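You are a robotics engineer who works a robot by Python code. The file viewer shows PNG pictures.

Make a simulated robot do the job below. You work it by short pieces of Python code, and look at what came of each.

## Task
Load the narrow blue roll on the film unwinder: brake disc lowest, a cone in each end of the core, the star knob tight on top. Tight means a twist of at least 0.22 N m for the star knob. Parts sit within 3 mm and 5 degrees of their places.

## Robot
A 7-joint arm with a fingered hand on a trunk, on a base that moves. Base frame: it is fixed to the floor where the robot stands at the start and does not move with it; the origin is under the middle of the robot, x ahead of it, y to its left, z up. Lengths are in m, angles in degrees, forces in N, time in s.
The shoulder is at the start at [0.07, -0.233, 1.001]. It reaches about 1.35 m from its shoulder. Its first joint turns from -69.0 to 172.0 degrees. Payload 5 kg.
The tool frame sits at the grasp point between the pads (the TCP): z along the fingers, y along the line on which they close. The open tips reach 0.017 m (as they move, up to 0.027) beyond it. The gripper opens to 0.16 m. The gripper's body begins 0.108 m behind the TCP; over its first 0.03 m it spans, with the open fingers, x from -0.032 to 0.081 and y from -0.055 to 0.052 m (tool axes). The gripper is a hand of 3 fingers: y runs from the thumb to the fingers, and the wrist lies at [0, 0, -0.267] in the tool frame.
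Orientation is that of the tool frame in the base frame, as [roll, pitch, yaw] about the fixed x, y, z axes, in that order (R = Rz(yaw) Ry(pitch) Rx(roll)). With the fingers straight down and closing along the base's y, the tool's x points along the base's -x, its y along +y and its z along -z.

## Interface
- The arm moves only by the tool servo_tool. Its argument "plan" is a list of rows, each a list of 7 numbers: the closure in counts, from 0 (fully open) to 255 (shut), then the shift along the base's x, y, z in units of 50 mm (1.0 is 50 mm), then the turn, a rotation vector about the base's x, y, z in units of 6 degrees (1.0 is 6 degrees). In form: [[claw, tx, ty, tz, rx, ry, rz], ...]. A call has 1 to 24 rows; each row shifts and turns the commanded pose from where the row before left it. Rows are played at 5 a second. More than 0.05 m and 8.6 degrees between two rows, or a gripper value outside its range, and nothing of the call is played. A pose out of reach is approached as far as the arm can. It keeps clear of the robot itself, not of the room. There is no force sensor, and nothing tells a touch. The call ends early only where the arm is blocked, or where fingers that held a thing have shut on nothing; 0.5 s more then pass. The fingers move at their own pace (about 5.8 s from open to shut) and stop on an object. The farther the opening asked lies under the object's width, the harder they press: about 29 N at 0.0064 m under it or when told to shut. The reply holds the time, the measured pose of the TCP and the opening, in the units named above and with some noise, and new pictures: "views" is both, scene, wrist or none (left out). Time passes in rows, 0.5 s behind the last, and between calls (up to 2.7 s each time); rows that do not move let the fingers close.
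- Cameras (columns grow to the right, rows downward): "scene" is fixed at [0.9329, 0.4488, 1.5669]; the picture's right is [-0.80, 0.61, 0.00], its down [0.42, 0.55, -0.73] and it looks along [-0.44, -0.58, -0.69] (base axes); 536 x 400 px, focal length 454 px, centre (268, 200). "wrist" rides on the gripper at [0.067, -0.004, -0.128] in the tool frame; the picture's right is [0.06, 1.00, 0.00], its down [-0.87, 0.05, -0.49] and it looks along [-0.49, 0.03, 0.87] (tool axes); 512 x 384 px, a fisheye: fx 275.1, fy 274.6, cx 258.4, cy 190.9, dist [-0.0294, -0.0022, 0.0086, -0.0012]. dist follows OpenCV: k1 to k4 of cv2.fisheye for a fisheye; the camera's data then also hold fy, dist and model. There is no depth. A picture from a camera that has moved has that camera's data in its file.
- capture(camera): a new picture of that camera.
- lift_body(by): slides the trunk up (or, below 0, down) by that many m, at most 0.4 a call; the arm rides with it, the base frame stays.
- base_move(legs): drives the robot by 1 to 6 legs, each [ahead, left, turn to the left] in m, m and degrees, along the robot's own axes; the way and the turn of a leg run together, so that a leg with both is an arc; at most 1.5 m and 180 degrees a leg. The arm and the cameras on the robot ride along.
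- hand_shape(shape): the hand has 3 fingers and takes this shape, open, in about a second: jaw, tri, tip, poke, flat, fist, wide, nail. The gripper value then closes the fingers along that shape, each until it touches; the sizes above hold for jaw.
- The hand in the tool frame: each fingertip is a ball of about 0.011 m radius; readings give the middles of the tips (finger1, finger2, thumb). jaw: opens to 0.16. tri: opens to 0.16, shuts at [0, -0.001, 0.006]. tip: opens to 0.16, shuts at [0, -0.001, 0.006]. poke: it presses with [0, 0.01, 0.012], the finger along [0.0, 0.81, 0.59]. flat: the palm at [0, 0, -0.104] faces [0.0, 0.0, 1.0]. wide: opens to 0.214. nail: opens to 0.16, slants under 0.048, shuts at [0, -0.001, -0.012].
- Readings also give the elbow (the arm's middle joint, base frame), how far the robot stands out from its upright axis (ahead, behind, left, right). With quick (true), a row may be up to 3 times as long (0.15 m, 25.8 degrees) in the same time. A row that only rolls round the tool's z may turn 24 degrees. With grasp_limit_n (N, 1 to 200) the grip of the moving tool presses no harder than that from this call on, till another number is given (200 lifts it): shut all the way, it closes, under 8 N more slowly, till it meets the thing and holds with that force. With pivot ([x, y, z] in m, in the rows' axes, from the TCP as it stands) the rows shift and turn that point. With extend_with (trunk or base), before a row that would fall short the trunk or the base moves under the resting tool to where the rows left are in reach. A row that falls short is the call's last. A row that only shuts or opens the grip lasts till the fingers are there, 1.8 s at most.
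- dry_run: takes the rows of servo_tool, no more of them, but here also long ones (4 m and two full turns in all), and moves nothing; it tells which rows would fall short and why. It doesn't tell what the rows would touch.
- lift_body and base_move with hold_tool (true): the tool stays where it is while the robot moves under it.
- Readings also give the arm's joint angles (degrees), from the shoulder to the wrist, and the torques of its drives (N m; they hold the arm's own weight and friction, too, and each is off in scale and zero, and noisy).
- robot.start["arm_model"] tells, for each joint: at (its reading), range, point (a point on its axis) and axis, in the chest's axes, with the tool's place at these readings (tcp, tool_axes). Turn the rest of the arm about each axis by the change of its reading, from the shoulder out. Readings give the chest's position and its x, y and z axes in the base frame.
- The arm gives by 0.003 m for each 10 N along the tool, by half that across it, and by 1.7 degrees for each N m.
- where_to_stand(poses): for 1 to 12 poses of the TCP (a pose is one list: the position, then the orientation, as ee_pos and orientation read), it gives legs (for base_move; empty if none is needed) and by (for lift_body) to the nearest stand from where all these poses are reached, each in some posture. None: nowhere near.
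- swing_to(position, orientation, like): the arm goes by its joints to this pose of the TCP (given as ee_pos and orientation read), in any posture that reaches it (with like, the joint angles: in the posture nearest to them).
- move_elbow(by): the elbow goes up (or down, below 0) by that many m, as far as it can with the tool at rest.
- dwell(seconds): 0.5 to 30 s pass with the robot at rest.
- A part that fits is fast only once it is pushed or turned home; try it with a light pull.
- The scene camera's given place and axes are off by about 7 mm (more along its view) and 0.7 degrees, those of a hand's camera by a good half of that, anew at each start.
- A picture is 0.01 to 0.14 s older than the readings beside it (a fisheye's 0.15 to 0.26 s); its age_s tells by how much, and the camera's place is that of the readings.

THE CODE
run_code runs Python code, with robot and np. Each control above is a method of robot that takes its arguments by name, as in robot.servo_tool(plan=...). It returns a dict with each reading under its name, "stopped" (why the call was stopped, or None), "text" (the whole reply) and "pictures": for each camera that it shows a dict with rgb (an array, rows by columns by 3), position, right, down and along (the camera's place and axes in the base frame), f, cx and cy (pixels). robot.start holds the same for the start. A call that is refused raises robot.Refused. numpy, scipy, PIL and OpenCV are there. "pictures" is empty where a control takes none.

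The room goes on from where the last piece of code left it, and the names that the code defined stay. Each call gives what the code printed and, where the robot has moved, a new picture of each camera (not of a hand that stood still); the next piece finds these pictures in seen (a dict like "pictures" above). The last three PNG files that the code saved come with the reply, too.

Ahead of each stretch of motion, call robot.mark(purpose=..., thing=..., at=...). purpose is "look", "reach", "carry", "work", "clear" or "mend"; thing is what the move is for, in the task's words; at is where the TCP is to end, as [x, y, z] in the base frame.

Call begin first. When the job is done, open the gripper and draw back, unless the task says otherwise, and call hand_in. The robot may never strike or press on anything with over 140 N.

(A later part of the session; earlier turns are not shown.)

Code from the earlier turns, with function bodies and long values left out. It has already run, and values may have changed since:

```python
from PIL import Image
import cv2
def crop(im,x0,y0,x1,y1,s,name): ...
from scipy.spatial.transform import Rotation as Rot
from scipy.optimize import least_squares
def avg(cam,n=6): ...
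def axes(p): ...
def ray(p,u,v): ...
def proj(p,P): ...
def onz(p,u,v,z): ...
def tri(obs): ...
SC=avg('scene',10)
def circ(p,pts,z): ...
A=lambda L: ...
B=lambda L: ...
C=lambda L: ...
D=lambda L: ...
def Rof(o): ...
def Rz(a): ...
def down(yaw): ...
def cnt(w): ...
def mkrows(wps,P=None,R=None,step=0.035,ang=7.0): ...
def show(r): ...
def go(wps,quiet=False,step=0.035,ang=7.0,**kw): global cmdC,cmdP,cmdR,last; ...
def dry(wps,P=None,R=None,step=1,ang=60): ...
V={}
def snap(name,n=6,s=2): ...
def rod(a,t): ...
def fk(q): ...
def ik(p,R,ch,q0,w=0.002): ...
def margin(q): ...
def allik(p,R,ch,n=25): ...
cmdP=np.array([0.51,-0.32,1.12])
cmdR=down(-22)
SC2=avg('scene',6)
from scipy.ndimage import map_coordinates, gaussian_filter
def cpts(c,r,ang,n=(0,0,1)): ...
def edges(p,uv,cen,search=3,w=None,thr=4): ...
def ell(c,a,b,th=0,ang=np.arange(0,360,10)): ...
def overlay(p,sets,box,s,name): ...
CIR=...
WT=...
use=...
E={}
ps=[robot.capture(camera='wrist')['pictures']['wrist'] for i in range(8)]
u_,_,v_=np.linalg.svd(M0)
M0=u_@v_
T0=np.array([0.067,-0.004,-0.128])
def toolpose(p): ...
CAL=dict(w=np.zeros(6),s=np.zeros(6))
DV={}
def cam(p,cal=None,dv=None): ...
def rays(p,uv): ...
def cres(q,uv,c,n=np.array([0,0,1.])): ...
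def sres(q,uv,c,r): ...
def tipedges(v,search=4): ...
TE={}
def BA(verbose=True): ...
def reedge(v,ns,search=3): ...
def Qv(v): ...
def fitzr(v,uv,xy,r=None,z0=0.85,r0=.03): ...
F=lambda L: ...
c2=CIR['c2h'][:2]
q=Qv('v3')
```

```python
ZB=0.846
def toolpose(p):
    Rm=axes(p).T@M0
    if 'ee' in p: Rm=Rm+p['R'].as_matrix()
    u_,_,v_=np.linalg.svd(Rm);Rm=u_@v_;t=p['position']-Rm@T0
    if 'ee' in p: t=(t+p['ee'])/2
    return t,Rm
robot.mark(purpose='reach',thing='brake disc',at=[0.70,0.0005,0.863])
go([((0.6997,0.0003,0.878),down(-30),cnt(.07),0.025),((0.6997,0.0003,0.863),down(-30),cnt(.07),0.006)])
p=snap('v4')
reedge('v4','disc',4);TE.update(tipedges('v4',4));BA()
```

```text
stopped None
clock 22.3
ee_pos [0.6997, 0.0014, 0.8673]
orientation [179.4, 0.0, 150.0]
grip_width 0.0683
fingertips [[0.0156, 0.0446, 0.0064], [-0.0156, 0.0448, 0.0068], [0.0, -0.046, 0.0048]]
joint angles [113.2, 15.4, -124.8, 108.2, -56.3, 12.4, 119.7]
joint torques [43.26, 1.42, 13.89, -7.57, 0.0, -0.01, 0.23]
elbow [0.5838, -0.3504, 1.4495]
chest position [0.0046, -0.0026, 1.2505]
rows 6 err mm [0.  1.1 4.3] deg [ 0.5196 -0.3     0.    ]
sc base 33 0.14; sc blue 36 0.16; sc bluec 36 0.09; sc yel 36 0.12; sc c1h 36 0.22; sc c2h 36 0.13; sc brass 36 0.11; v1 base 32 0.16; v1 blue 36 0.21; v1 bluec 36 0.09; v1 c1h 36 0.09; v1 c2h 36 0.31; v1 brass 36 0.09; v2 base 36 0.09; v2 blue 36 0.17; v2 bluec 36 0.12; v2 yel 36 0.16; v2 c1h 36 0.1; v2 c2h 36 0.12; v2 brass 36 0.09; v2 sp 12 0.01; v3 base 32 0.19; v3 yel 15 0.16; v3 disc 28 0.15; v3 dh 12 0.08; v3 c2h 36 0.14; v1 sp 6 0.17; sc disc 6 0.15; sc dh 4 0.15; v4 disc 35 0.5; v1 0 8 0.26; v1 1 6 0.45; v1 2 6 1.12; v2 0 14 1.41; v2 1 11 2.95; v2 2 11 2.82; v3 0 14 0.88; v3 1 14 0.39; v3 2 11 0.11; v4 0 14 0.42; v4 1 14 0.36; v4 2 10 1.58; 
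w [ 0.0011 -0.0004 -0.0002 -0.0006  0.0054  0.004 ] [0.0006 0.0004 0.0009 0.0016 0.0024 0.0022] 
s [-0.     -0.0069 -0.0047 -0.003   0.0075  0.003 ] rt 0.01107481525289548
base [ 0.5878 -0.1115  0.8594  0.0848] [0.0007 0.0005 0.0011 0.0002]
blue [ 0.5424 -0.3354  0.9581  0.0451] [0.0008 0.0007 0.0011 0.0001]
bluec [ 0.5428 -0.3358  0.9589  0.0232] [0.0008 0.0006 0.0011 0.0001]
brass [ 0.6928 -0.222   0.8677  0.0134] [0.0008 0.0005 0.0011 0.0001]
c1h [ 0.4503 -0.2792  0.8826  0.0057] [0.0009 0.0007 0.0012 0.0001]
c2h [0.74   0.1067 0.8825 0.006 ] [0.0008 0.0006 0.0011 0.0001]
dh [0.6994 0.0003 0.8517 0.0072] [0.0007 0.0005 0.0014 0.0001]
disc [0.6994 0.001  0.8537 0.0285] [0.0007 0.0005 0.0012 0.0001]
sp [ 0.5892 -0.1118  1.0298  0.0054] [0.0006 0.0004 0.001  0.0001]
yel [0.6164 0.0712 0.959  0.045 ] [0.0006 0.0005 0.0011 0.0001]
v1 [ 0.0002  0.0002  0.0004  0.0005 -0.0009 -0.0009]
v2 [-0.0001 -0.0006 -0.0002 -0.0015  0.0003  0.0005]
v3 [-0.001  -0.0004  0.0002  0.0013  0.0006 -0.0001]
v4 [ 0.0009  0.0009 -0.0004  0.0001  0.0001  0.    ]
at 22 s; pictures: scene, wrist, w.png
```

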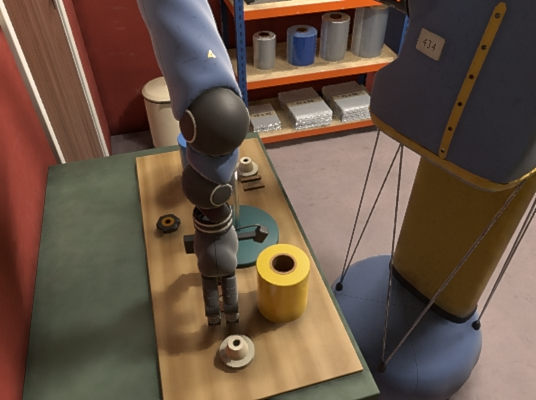

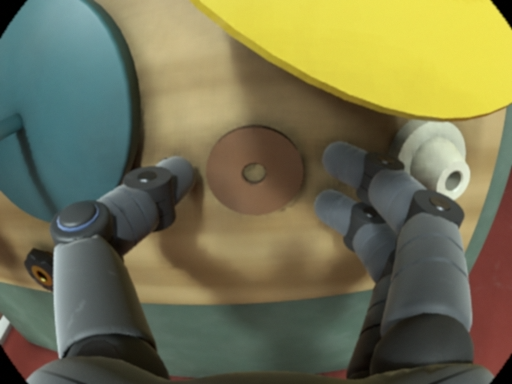

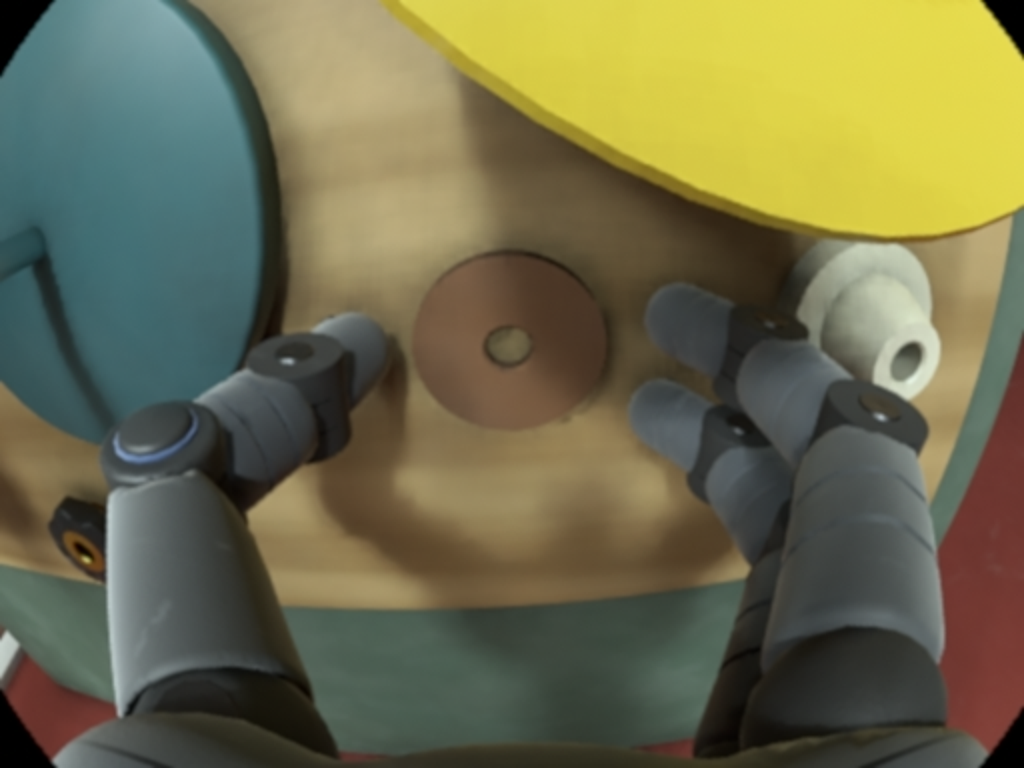

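```python
go([((0.6997,0.0003,0.866),down(-30),255)],grasp_limit_n=12)
p=snap('v5')
```

```text
stopped None
clock 23.0
ee_pos [0.7017, 0.0012, 0.8678]
orientation [179.7, -0.2, 150.0]
grip_width 0.0605
fingertips [[0.0153, 0.0409, 0.0062], [-0.0159, 0.0415, 0.0072], [-0.0003, -0.0427, 0.005]]
joint angles [113.3, 15.4, -124.8, 108.3, -56.4, 12.6, 119.7]
joint torques [47.0, 2.72, 16.0, -5.5, -0.06, 0.31, 0.28]
elbow [0.5821, -0.3568, 1.4479]
chest position [0.0062, -0.003, 1.2507]
rows 1 err mm [2.  0.9 1.8] deg [ 0.3598  0.0232 -0.0005]
at 23 s; pictures: scene, wrist, w.png
```

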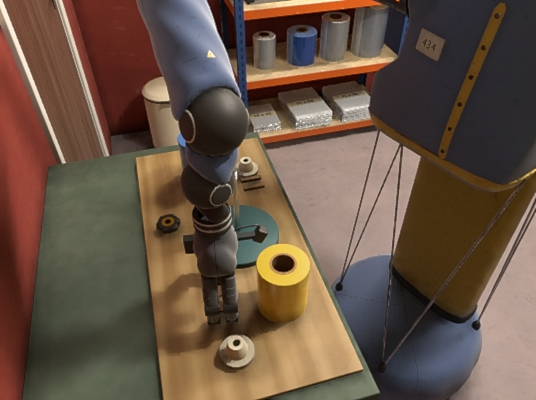

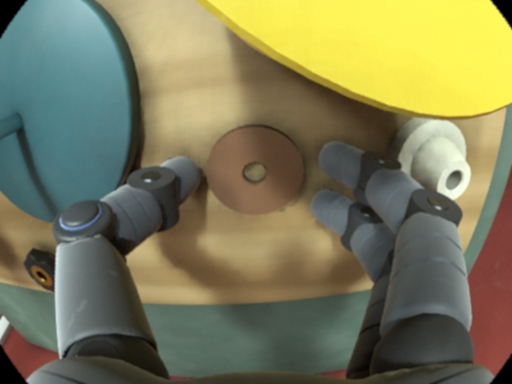

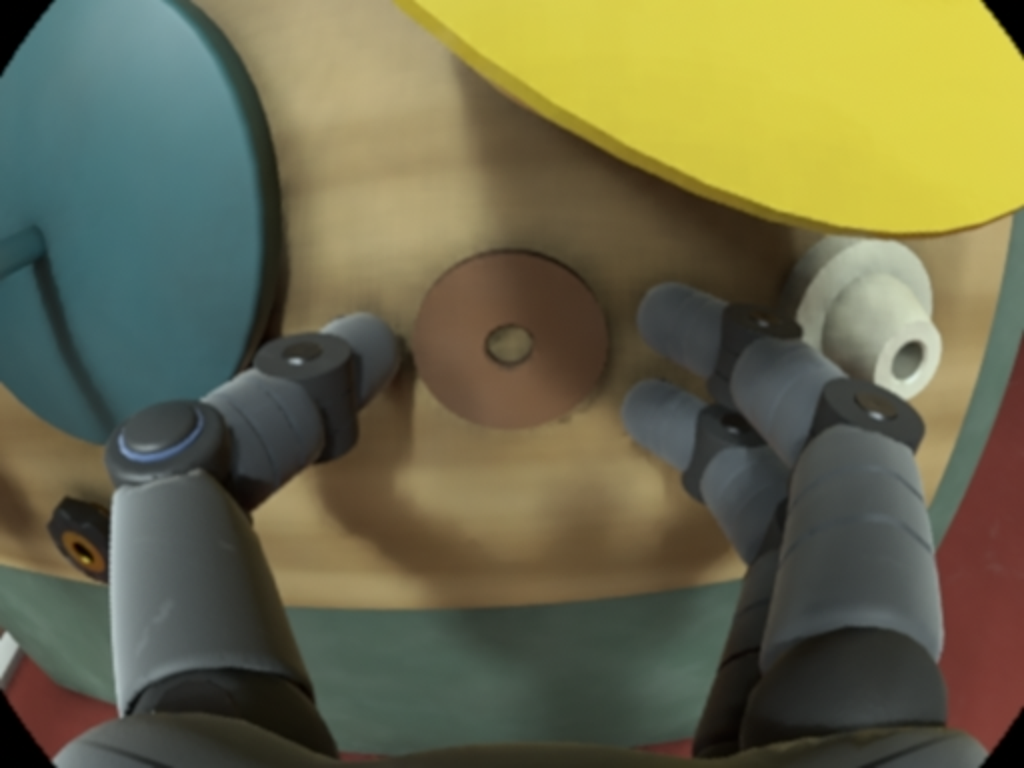

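```python
go([(cmdP,cmdR,255)])
p=snap('v5')
crop(p['rgb'],150,110,370,240,5,'a.png')
```

```text
stopped None
clock 23.7
ee_pos [0.7001, 0.0014, 0.8684]
orientation [179.9, -0.1, 150.1]
grip_width 0.0433
fingertips [[0.0158, 0.0326, 0.0072], [-0.0156, 0.0331, 0.0069], [0.0003, -0.0359, 0.0058]]
joint angles [113.3, 15.3, -124.8, 108.2, -56.6, 12.8, 119.8]
joint torques [46.51, 2.61, 16.47, -6.71, 0.59, -0.01, 0.46]
elbow [0.5847, -0.3513, 1.4496]
chest position [0.0059, -0.0032, 1.2508]
rows 1 err mm [0.4 1.1 2.4] deg [0.1366 0.0367 0.0999]
at 24 s; pictures: scene, wrist, w.png, a.png
```

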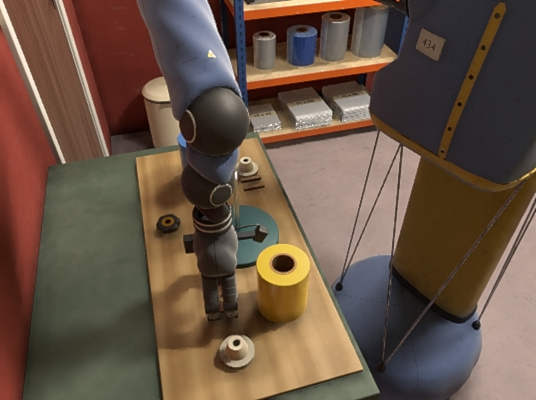

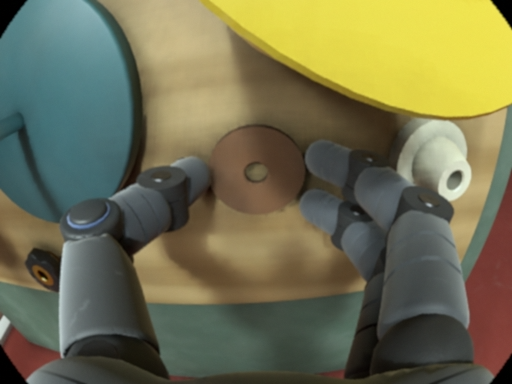

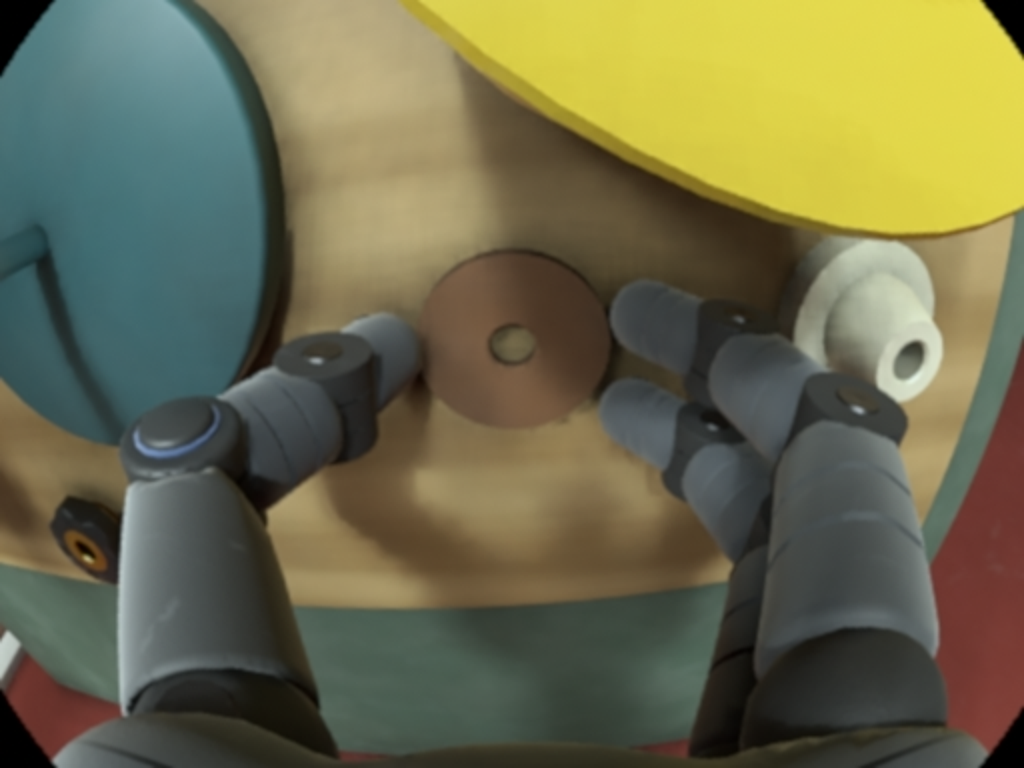

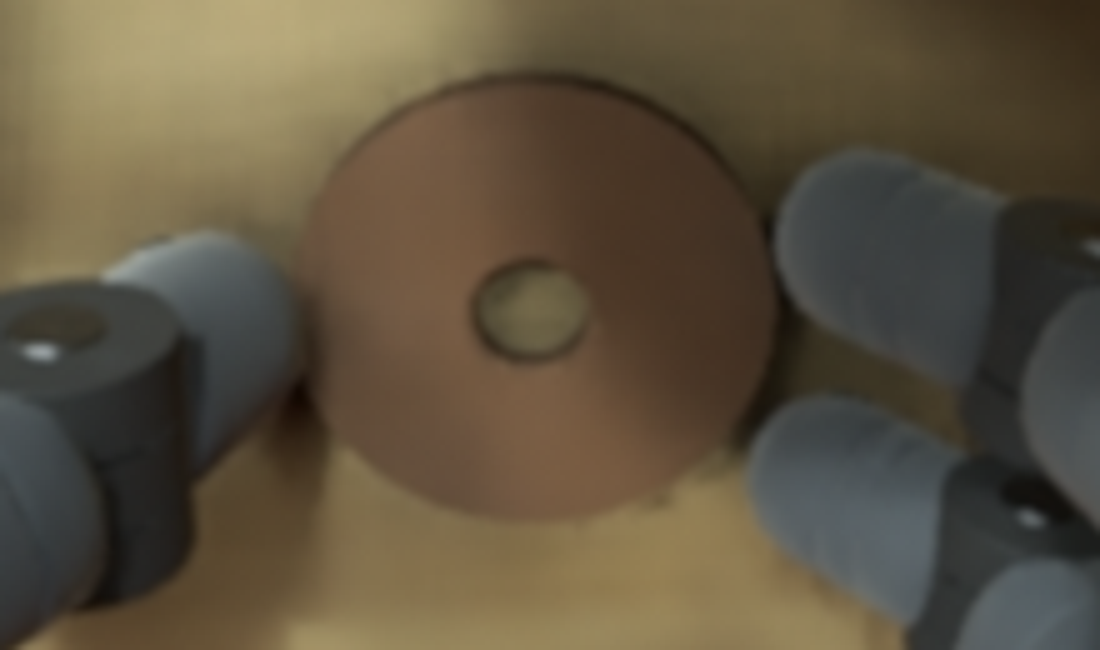

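```python
robot.mark(purpose='carry',thing='brake disc',at=[0.589,-0.112,0.88])
go([((0.6997,0.0003,0.89),down(-30),255,0.008)])
p=snap('v6')
crop(p['rgb'],150,110,370,240,5,'a.png')
```

```text
stopped None
clock 24.8
ee_pos [0.6999, 0.0014, 0.8918]
orientation [179.8, -0.1, 150.2]
grip_width 0.0252
fingertips [[0.0158, 0.0239, 0.0058], [-0.0146, 0.0228, 0.0064], [0.0007, -0.0249, 0.0051]]
joint angles [115.3, 15.6, -124.3, 108.9, -56.9, 14.4, 120.1]
joint torques [49.92, 3.56, 19.12, -8.51, 0.14, 0.22, 0.35]
elbow [0.5747, -0.355, 1.4647]
chest position [0.0063, -0.0031, 1.2506]
rows 3 err mm [0.2 1.1 1.8] deg [ 0.2232 -0.013   0.1998]
at 26 s; pictures: scene, wrist, w.png, a.png
```

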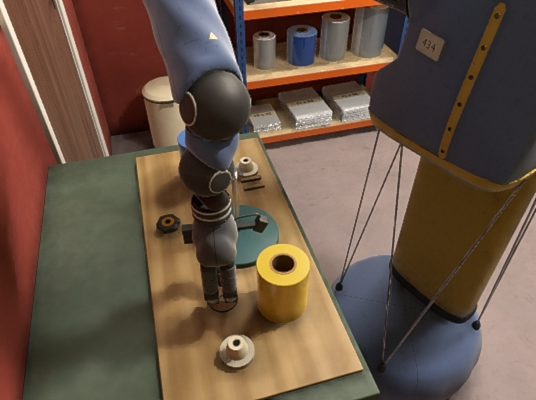

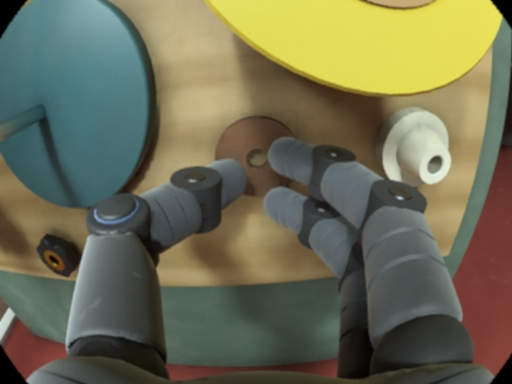

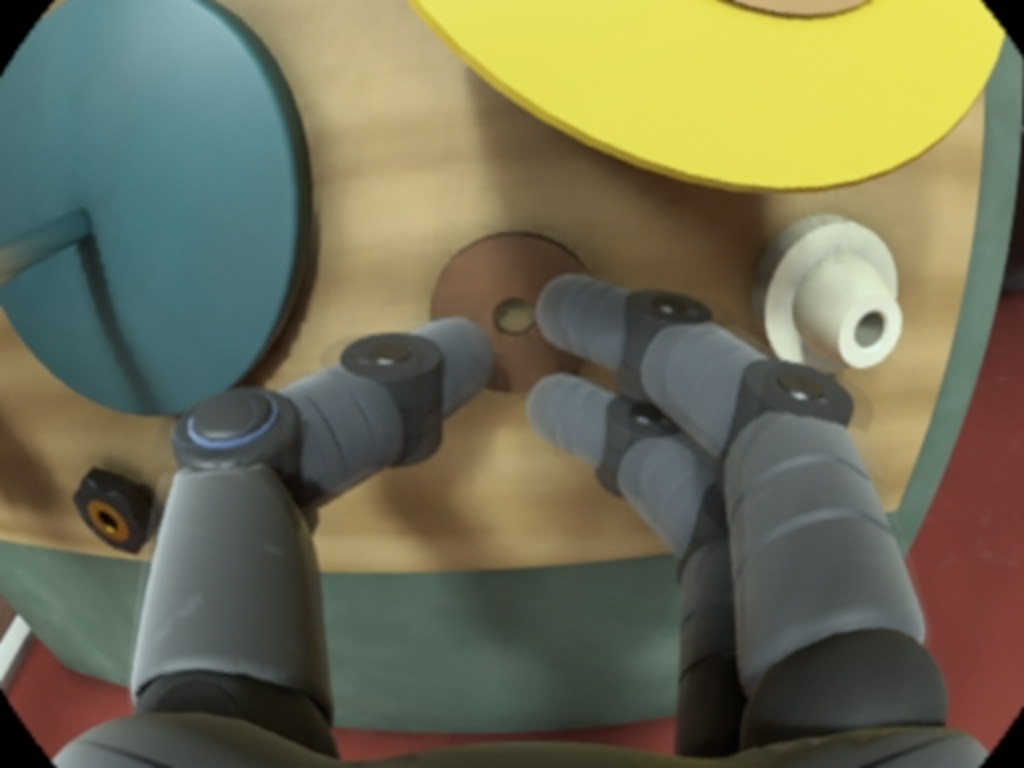

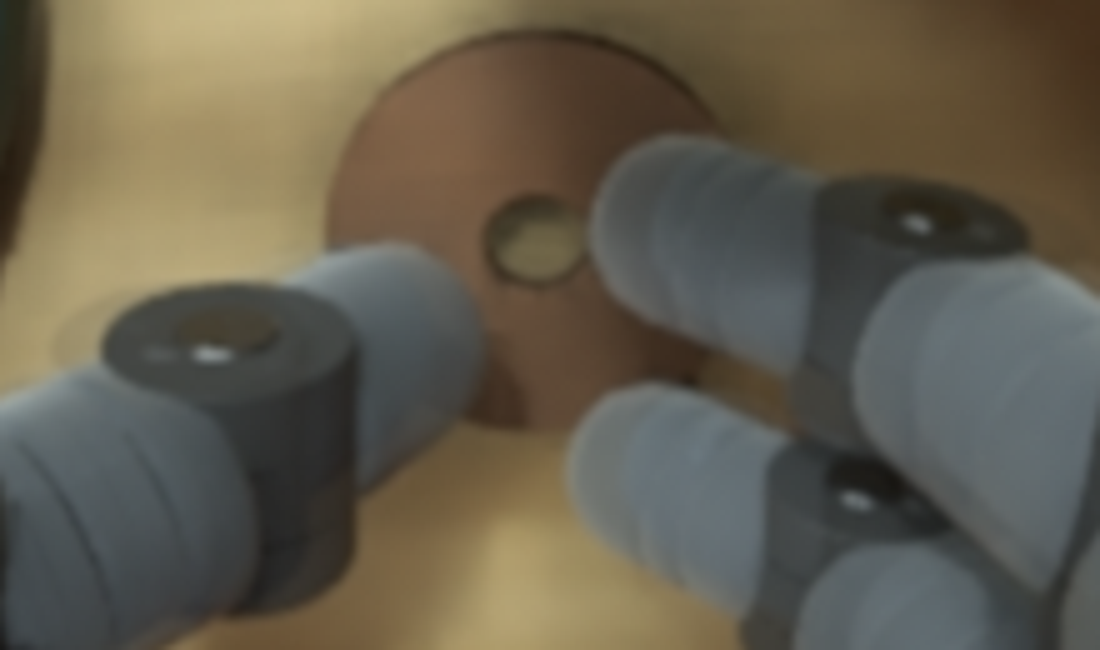

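```python
robot.mark(purpose='mend',thing='brake disc',at=[0.70,0.001,0.866])
go([((0.6997,0.0003,0.915),down(-30),cnt(.07))],quiet=True)
last=robot.hand_shape(shape='nail');show(last);print(last['text'])
go([((0.6997,0.0003,0.915),down(-30),cnt(.066))])
go([((0.6997,0.0003,0.882),down(-30),cnt(.066),0.008)])
p=snap('v7')
crop(avg('scene',4)['rgb'],180,230,270,340,9,'a.png')
```

```text
rows 1 err mm [-0.3  1.8  1.4] deg [ 0.2232 -0.013   0.1998]
stopped None
clock 27.3
ee_pos [0.699, 0.0019, 0.9166]
orientation [179.8, -0.2, 150.0]
grip_width 0.1592
fingertips [[0.0148, 0.0886, 0.0065], [-0.0155, 0.0881, 0.0072], [-0.0004, -0.0917, 0.0051]]
joint angles [116.8, 16.1, -123.1, 109.2, -58.2, 16.2, 120.1]
joint torques [49.94, 4.15, 19.16, -8.65, 0.13, 0.16, 0.38]
elbow [0.5675, -0.3602, 1.4809]
chest position [0.0064, -0.0031, 1.2506]
clock: 27.3
ee_pos: [0.699, 0.0019, 0.9166]
orientation: [179.8, -0.2, 150.0]
grip_width: 0.1592
shape: nail
fingertips: [[0.0148, 0.0886, 0.0065], [-0.0155, 0.0881, 0.0072], [-0.0004, -0.0917, 0.0051]]
joint angles: [116.8, 16.1, -123.1, 109.2, -58.2, 16.2, 120.1]
joint torques: [49.94, 4.15, 19.16, -8.65, 0.13, 0.16, 0.38]
elbow: [0.5675, -0.3602, 1.4809]
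trunk travel left (down, up): [-0.641, 0.299]
robot x, y, heading: [0.0002, -0.0, -0.3]
stands out: [0.773, 0.28, 0.28, 0.45]
chest position: [0.0064, -0.0031, 1.2506]
chest axes: [[1.0, 0.0, -0.0048], [0.0, 1.0, 0.0024], [0.0048, -0.0024, 1.0]]
stopped None
clock 29.6
ee_pos [0.699, 0.0019, 0.9166]
orientation [179.8, -0.2, 150.0]
grip_width 0.0671
fingertips [[0.0147, 0.042, 0.0021], [-0.015, 0.0421, 0.0022], [0.0002, -0.0438, 0.0018]]
joint angles [116.9, 16.1, -123.1, 109.2, -58.2, 16.2, 120.1]
joint torques [49.76, 6.03, 18.84, -6.91, 0.25, 0.18, 0.26]
elbow [0.5675, -0.3602, 1.4809]
chest position [0.0064, -0.0031, 1.2506]
rows 1 err mm [-0.7  1.6  1.6] deg [ 0.2732  0.0732 -0.0003]
stopped None
clock 31.0
ee_pos [0.701, 0.0004, 0.881]
orientation [179.8, -0.2, 150.0]
grip_width 0.0661
fingertips [[0.015, 0.0422, 0.0018], [-0.0151, 0.0427, 0.002], [0.0005, -0.0453, 0.0018]]
joint angles [114.6, 15.6, -124.5, 108.6, -56.8, 13.9, 120.0]
joint torques [50.27, 3.53, 19.16, -7.9, 0.26, -0.03, 0.41]
elbow [0.5766, -0.3508, 1.4609]
chest position [0.0067, -0.003, 1.2505]
rows 5 err mm [ 1.3  0.1 -1. ] deg [ 0.2732  0.0732 -0.0003]
at 31 s; pictures: scene, wrist, w.png, a.png
```

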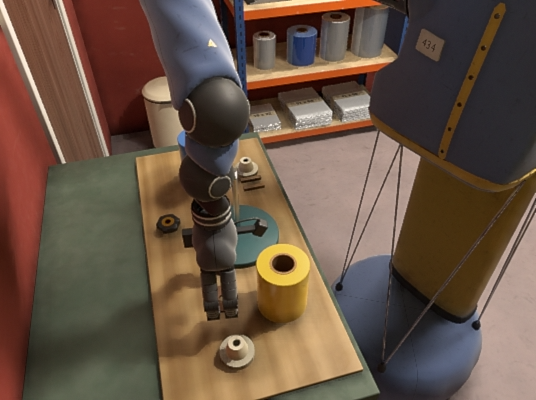

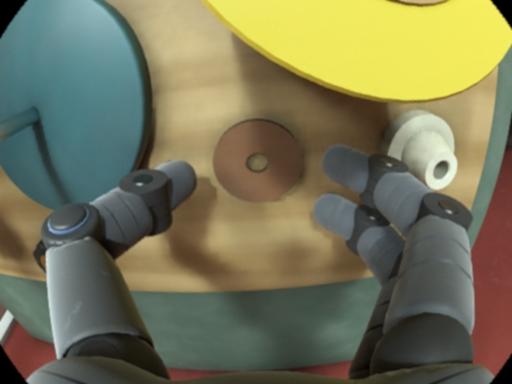

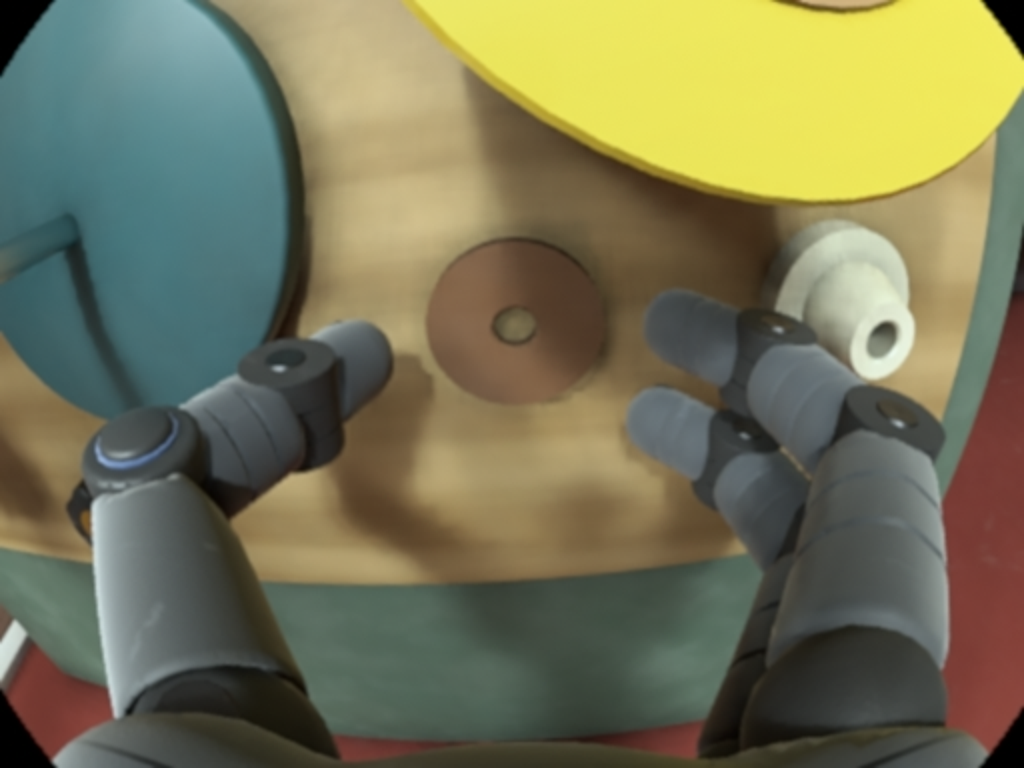

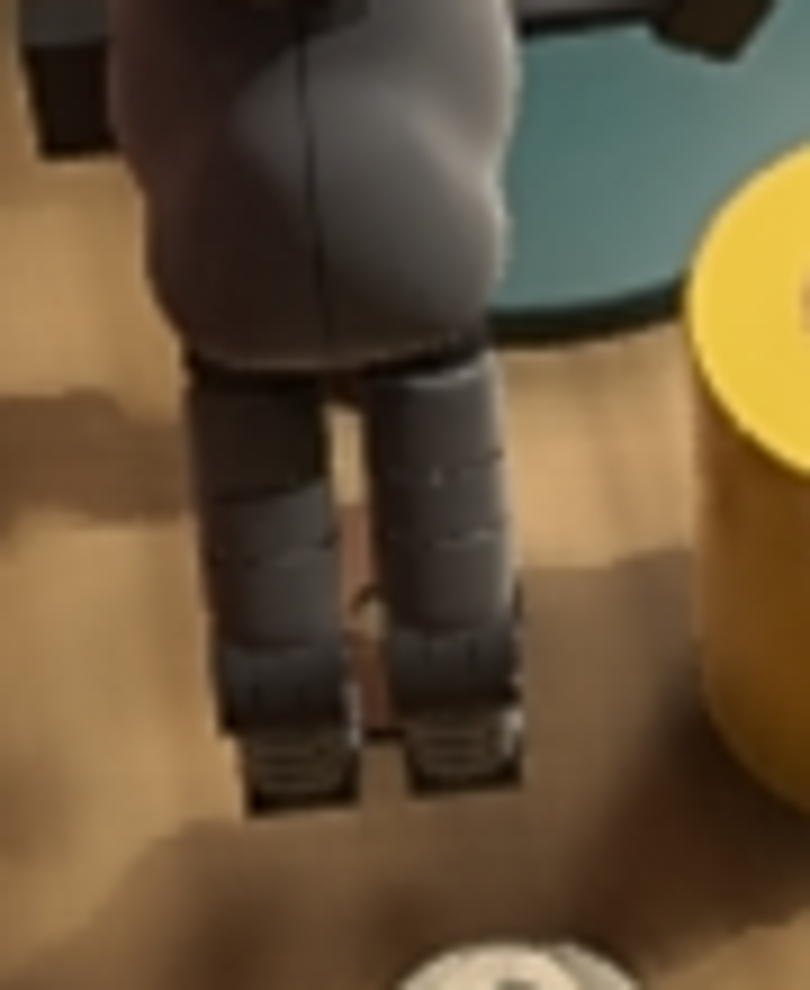

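```python
def fitc(v,c0,w,search=4,fix=(2,3),ang=np.arange(0,360,10),n=(0,0,1),its=2,q=None):
    q=q or Qv(v);c=np.array(c0,float);free=[i for i in range(4) if i not in fix];n=np.array(n,float)
    for it in range(its):
        uv=edges(V[v],proj(q,cpts(c[:3],c[3],ang,n)),proj(q,c[:3])[0],search if it==0 else 2,w)
        def f(x):
            d=c.copy();d[free]=x;return cres(q,uv,d,n)
        s=least_squares(f,c[free],x_scale=1e-3,loss='cauchy',f_scale=.5);c[free]=s.x
    return c,uv,float(np.median(np.abs(s.fun)))
c,uv,e=fitc('v7',CIR['disc'],(0,1,0),5,fix=(3,));print(c,e)
q=Qv('v7');print('tool',q['t'],'disc in tool',q['Rm'].T@(c[:3]-q['t']))
```

```text
[ 0.7001 -0.0003  0.8519  0.0285] 0.2544210578933776
tool [0.7006 0.0001 0.8811] disc in tool [ 0.0001 -0.0007  0.0293]
at 31 s; pictures: none, as the robot has not moved
```

```python
go([((0.6993,0.0,0.868),down(-30),cnt(.058),0.007),((0.6993,0.0,0.8585),down(-30),cnt(.058),0.004)])
p=snap('v8')
```

```text
stopped None
clock 32.6
ee_pos [0.6995, -0.0009, 0.8575]
orientation [179.8, -0.2, 150.0]
grip_width 0.0583
fingertips [[0.0151, 0.0389, -0.0047], [-0.0148, 0.0392, -0.0041], [0.0, -0.0409, -0.0065]]
joint angles [113.0, 15.0, -125.7, 108.1, -55.6, 12.2, 119.9]
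joint torques [51.53, 4.2, 19.4, -8.41, 0.05, 0.09, 0.34]
elbow [0.5851, -0.3479, 1.4457]
chest position [0.0065, -0.0029, 1.2505]
rows 6 err mm [ 0.2 -0.9 -1. ] deg [ 0.2732  0.0732 -0.0003]
at 33 s; pictures: scene, wrist, w.png
```

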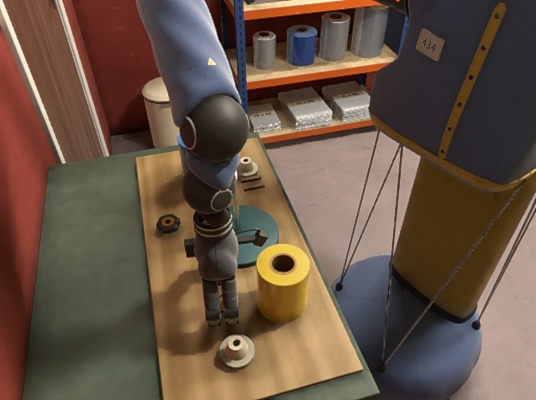

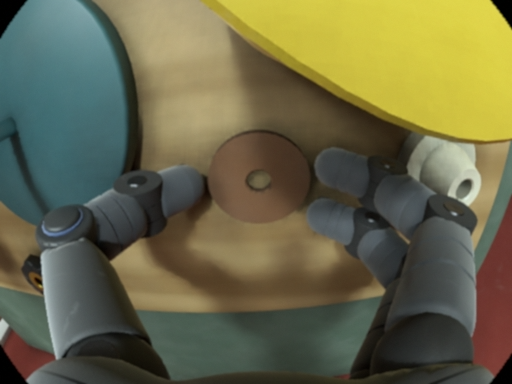

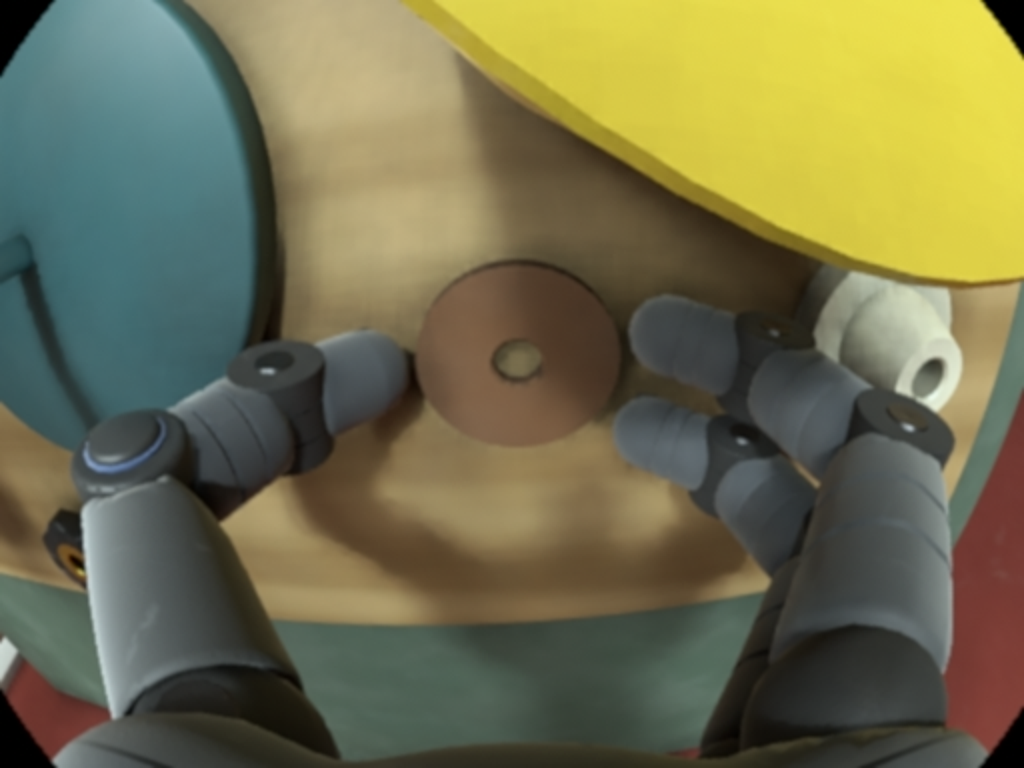

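```python
def ontool(v,u,w,axis,val):
    q=Qv(v);d=q['Rm'].T@rays(q,[(u,w)])[0];o=q['Rm'].T@(q['position']-q['t']);return o+d*(val-o[axis])/d[axis]
for v,L in dict(v1=[(180,347),(155,430),(862,337),(903,412)],v3=[(282,352),(140,435),(788,323),(892,410)],v5=[(325,352),(180,425),(738,317),(858,400)],v8=[(275,362),(125,440),(777,328),(908,418)]).items():
    print(v,[ontool(v,x/2,y/2,0,val) for (x,y),val in zip(L,(0.011,0.014,0.026,0.028))],V[v]['tips'][[2,0]])
q=Qv('v2');s=Qv('sc')
pts=np.array([[0.067,-0.004,-0.128],[0.067,-0.004,-0.118],[0.067,-0.004,-0.108],[0.081,-0.004,-0.128],[-0.05,0,-0.14],[-0.05,0,-0.16]])
overlay(SC2,[proj(s,q['t']+pts@q['Rm'].T)],(180,40,300,120),8,'a.png')
crop(V['v8']['rgb'],150,120,370,250,5,'b.png')
```

```text
v1 [array([ 0.011 , -0.0891, -0.0163]), array([ 0.014 , -0.0697, -0.057 ]), array([ 0.026 ,  0.0848, -0.0203]), array([ 0.028 ,  0.0682, -0.06  ])] [[-0.0009 -0.0913  0.0047]
 [ 0.0152  0.0904  0.0064]]
v3 [array([ 0.011 , -0.0577, -0.0169]), array([ 0.014 , -0.0722, -0.0591]), array([ 0.026 ,  0.0634, -0.0165]), array([ 0.028 ,  0.0656, -0.0594])] [[ 0.0001 -0.052   0.0051]
 [ 0.0145  0.0499  0.0058]]
v5 [array([ 0.011 , -0.0467, -0.016 ]), array([ 0.014 , -0.0649, -0.0546]), array([ 0.026 ,  0.0497, -0.016 ]), array([ 0.028 ,  0.059 , -0.0564])] [[ 0.0003 -0.0359  0.0058]
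 [ 0.0158  0.0326  0.0072]]
v8 [array([ 0.011 , -0.0575, -0.0222]), array([ 0.014 , -0.0748, -0.0613]), array([ 0.026 ,  0.0583, -0.0206]), array([ 0.028,  0.068, -0.062])] [[ 0.     -0.0409 -0.0065]
 [ 0.0151  0.0389 -0.0047]]
at 33 s; pictures: a.png, b.png
```

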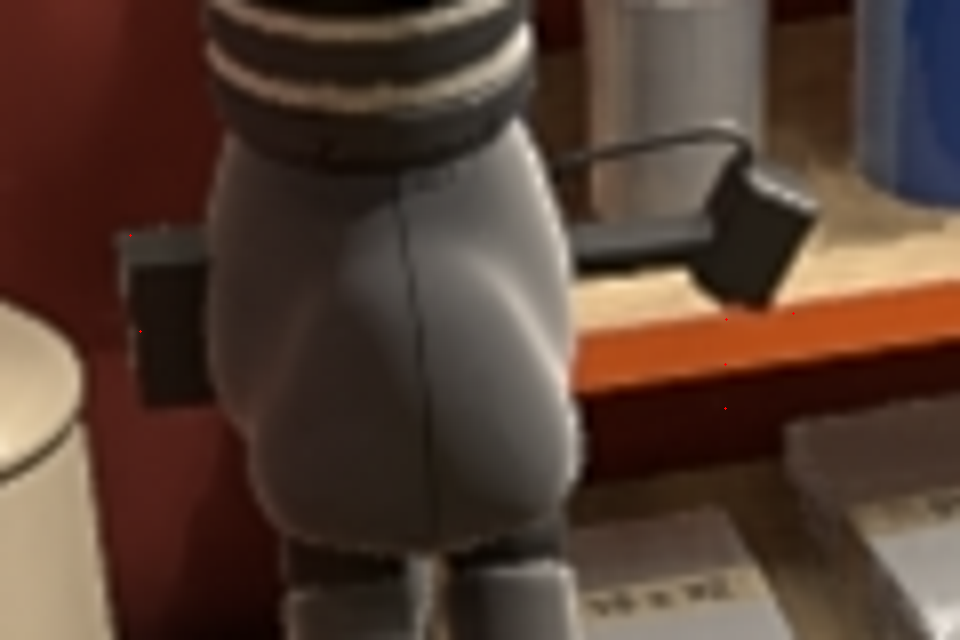

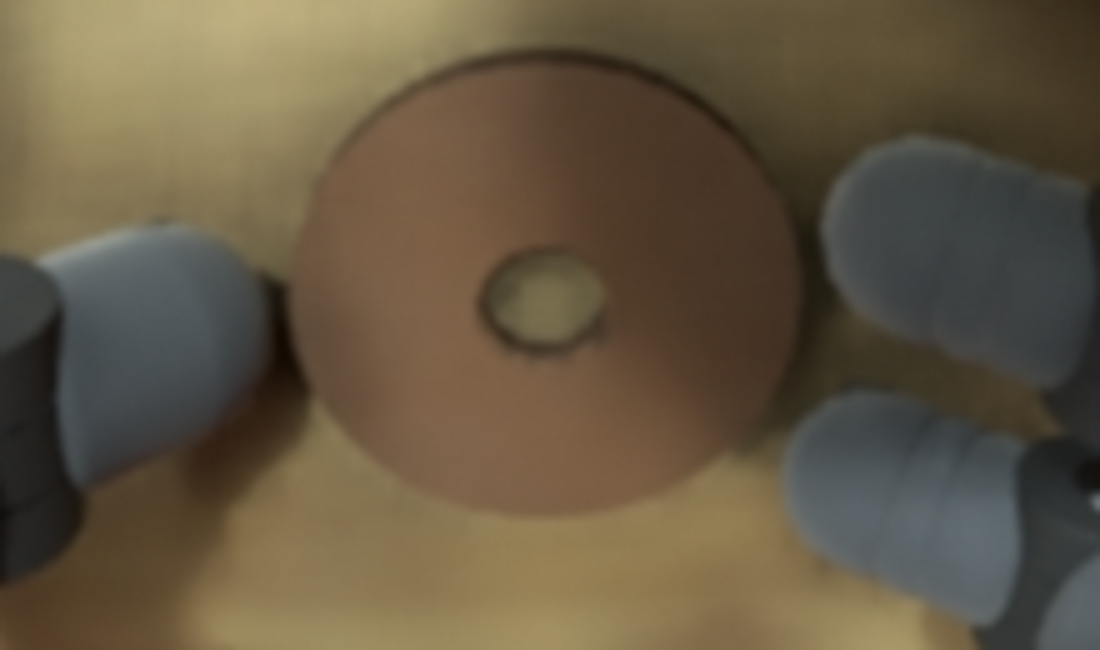

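```python
def tiltx(R,a): return R*Rot.from_euler('x',a,degrees=True)
def tilty(R,a): return R*Rot.from_euler('y',a,degrees=True)
Rg=tiltx(down(-30),-1.0);print(Rg.apply([[0,-.04,0],[0,.04,0]]))
go([((0.6995,0.0003,0.852),Rg,cnt(.054),0.004)],grasp_limit_n=8)
p=snap('v9')
crop(p['rgb'],150,120,370,250,5,'b.png')
```

```text
[[-0.02   -0.0346 -0.0007]
 [ 0.02    0.0346  0.0007]]
stopped None
clock 33.5
ee_pos [0.7003, 0.0008, 0.8548]
orientation [179.2, 0.1, 150.1]
grip_width 0.0561
fingertips [[0.0145, 0.0341, -0.0057], [-0.015, 0.0356, -0.0053], [0.0006, -0.0362, -0.008]]
joint angles [112.7, 15.2, -125.7, 108.3, -55.3, 11.6, 119.8]
joint torques [45.96, 3.24, 16.23, -7.13, 0.87, -0.42, 0.58]
elbow [0.5866, -0.3513, 1.4404]
chest position [0.0052, -0.0022, 1.2503]
rows 2 err mm [0.8 0.5 2.8] deg [-0.2232  0.0132  0.0998]
at 33 s; pictures: scene, wrist, w.png, b.png
```

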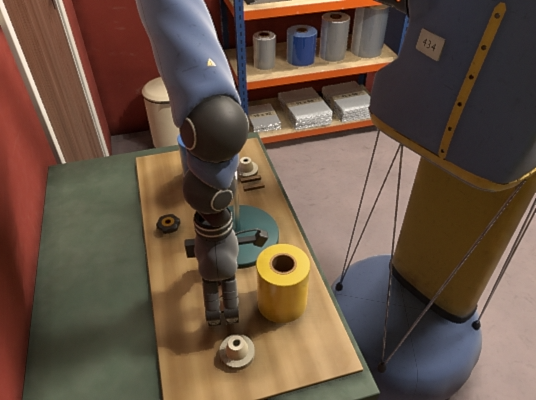

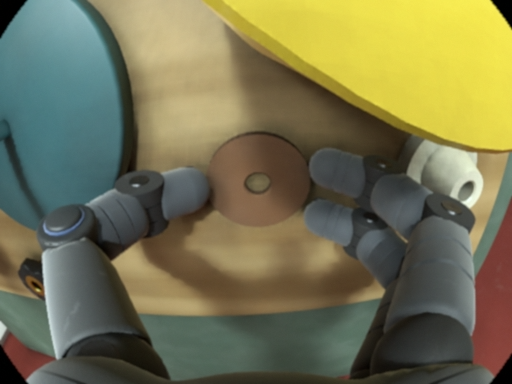

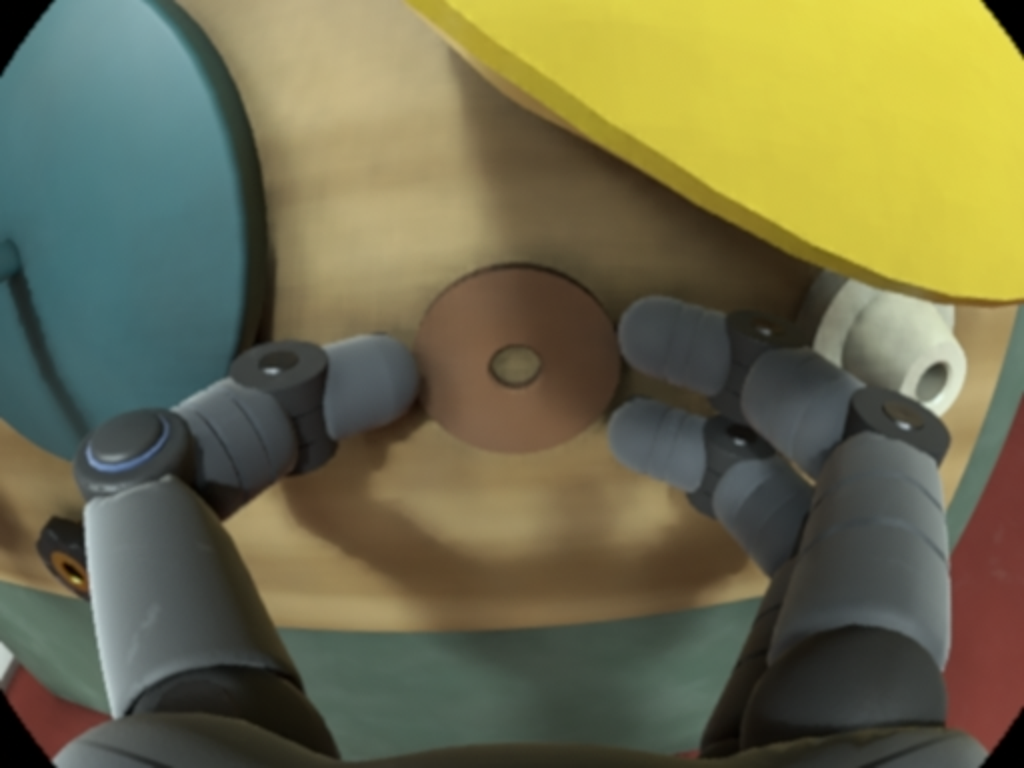

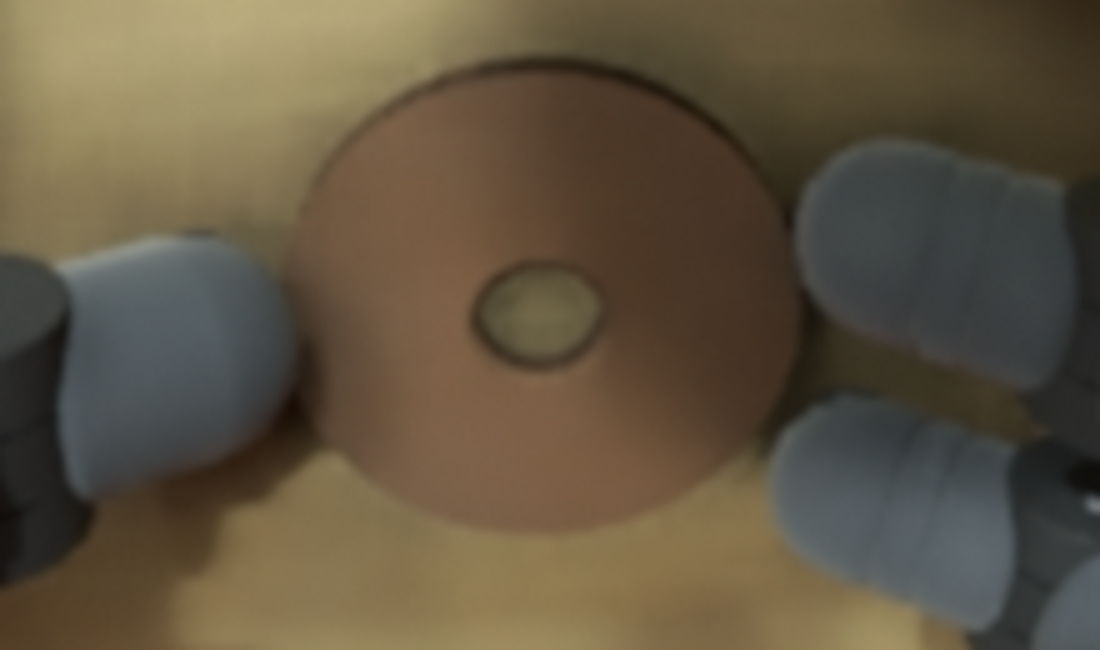

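```python
Rg=tiltx(down(-30),-1.6)
go([((0.6995,0.0003,0.8505),Rg,255),((0.6995,0.0003,0.8505),Rg,255),((0.6995,0.0003,0.8505),Rg,255)],grasp_limit_n=6)
p=snap('v10')
crop(p['rgb'],150,120,370,250,5,'b.png')
c,uv,e=fitc('v10',c,(0,1,0),3,fix=(3,));print(c,e)
```

```text
stopped None
clock 34.6
ee_pos [0.7009, 0.0015, 0.8511]
orientation [178.6, -0.1, 150.1]
grip_width 0.0517
fingertips [[0.0147, 0.034, -0.0076], [-0.0158, 0.034, -0.0083], [-0.0008, -0.0346, -0.0121]]
joint angles [112.4, 15.6, -125.7, 108.6, -54.7, 10.7, 119.8]
joint torques [48.95, 2.85, 16.69, -7.27, -0.21, 0.16, 0.27]
elbow [0.5881, -0.3536, 1.4395]
chest position [0.0063, -0.0038, 1.2481]
rows 3 err mm [1.4 1.2 0.6] deg [-0.1234  0.1865  0.1002]
[0.7009 0.0019 0.8532 0.0285] 0.27556181559506965
at 35 s; pictures: scene, wrist, w.png, b.png
```

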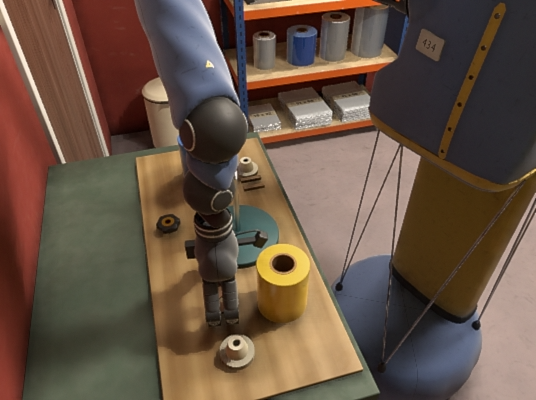

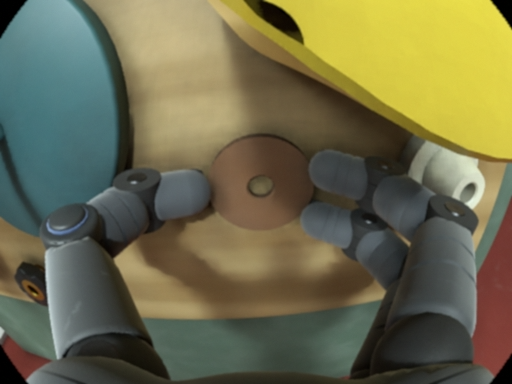

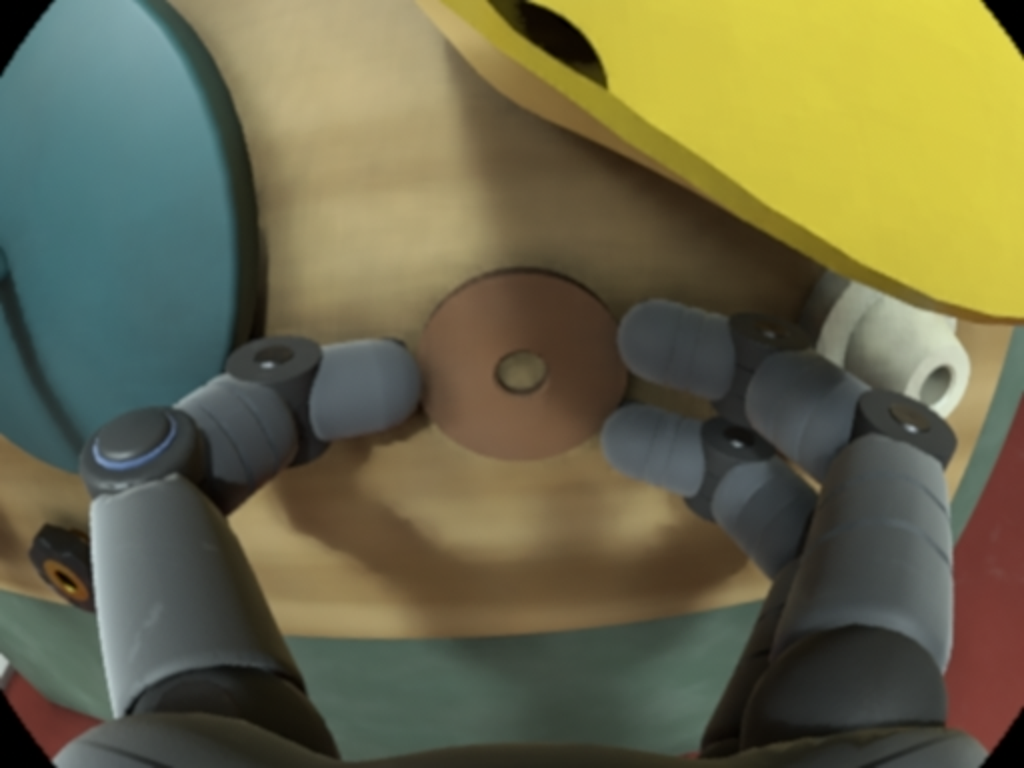

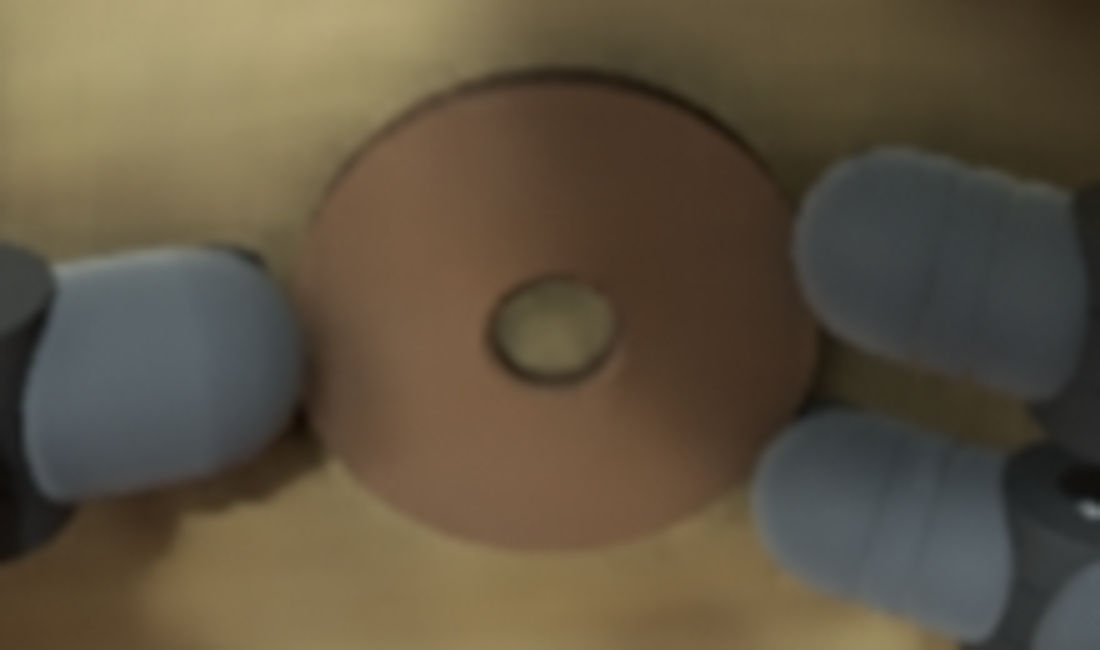

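```python
Rg=tiltx(down(-30),-3.0)
go([((0.6997,0.0005,0.8485),Rg,255)])
p=snap('v11');crop(p['rgb'],150,120,370,250,5,'a.png')
```

```text
stopped None
clock 35.2
ee_pos [0.7001, -0.0002, 0.8498]
orientation [177.3, 0.0, 149.9]
grip_width 0.0506
fingertips [[0.015, 0.0342, -0.0087], [-0.0147, 0.0346, -0.0094], [-0.0002, -0.0348, -0.0118]]
joint angles [112.1, 16.5, -125.5, 109.3, -54.0, 9.4, 119.8]
joint torques [47.09, 2.77, 17.31, -7.24, 0.91, -0.22, 0.28]
elbow [0.5845, -0.361, 1.4372]
chest position [0.0059, -0.004, 1.2482]
rows 1 err mm [ 0.4 -0.7  1.3] deg [-0.2597  0.1502 -0.1   ]
at 35 s; pictures: scene, wrist, w.png, a.png
```

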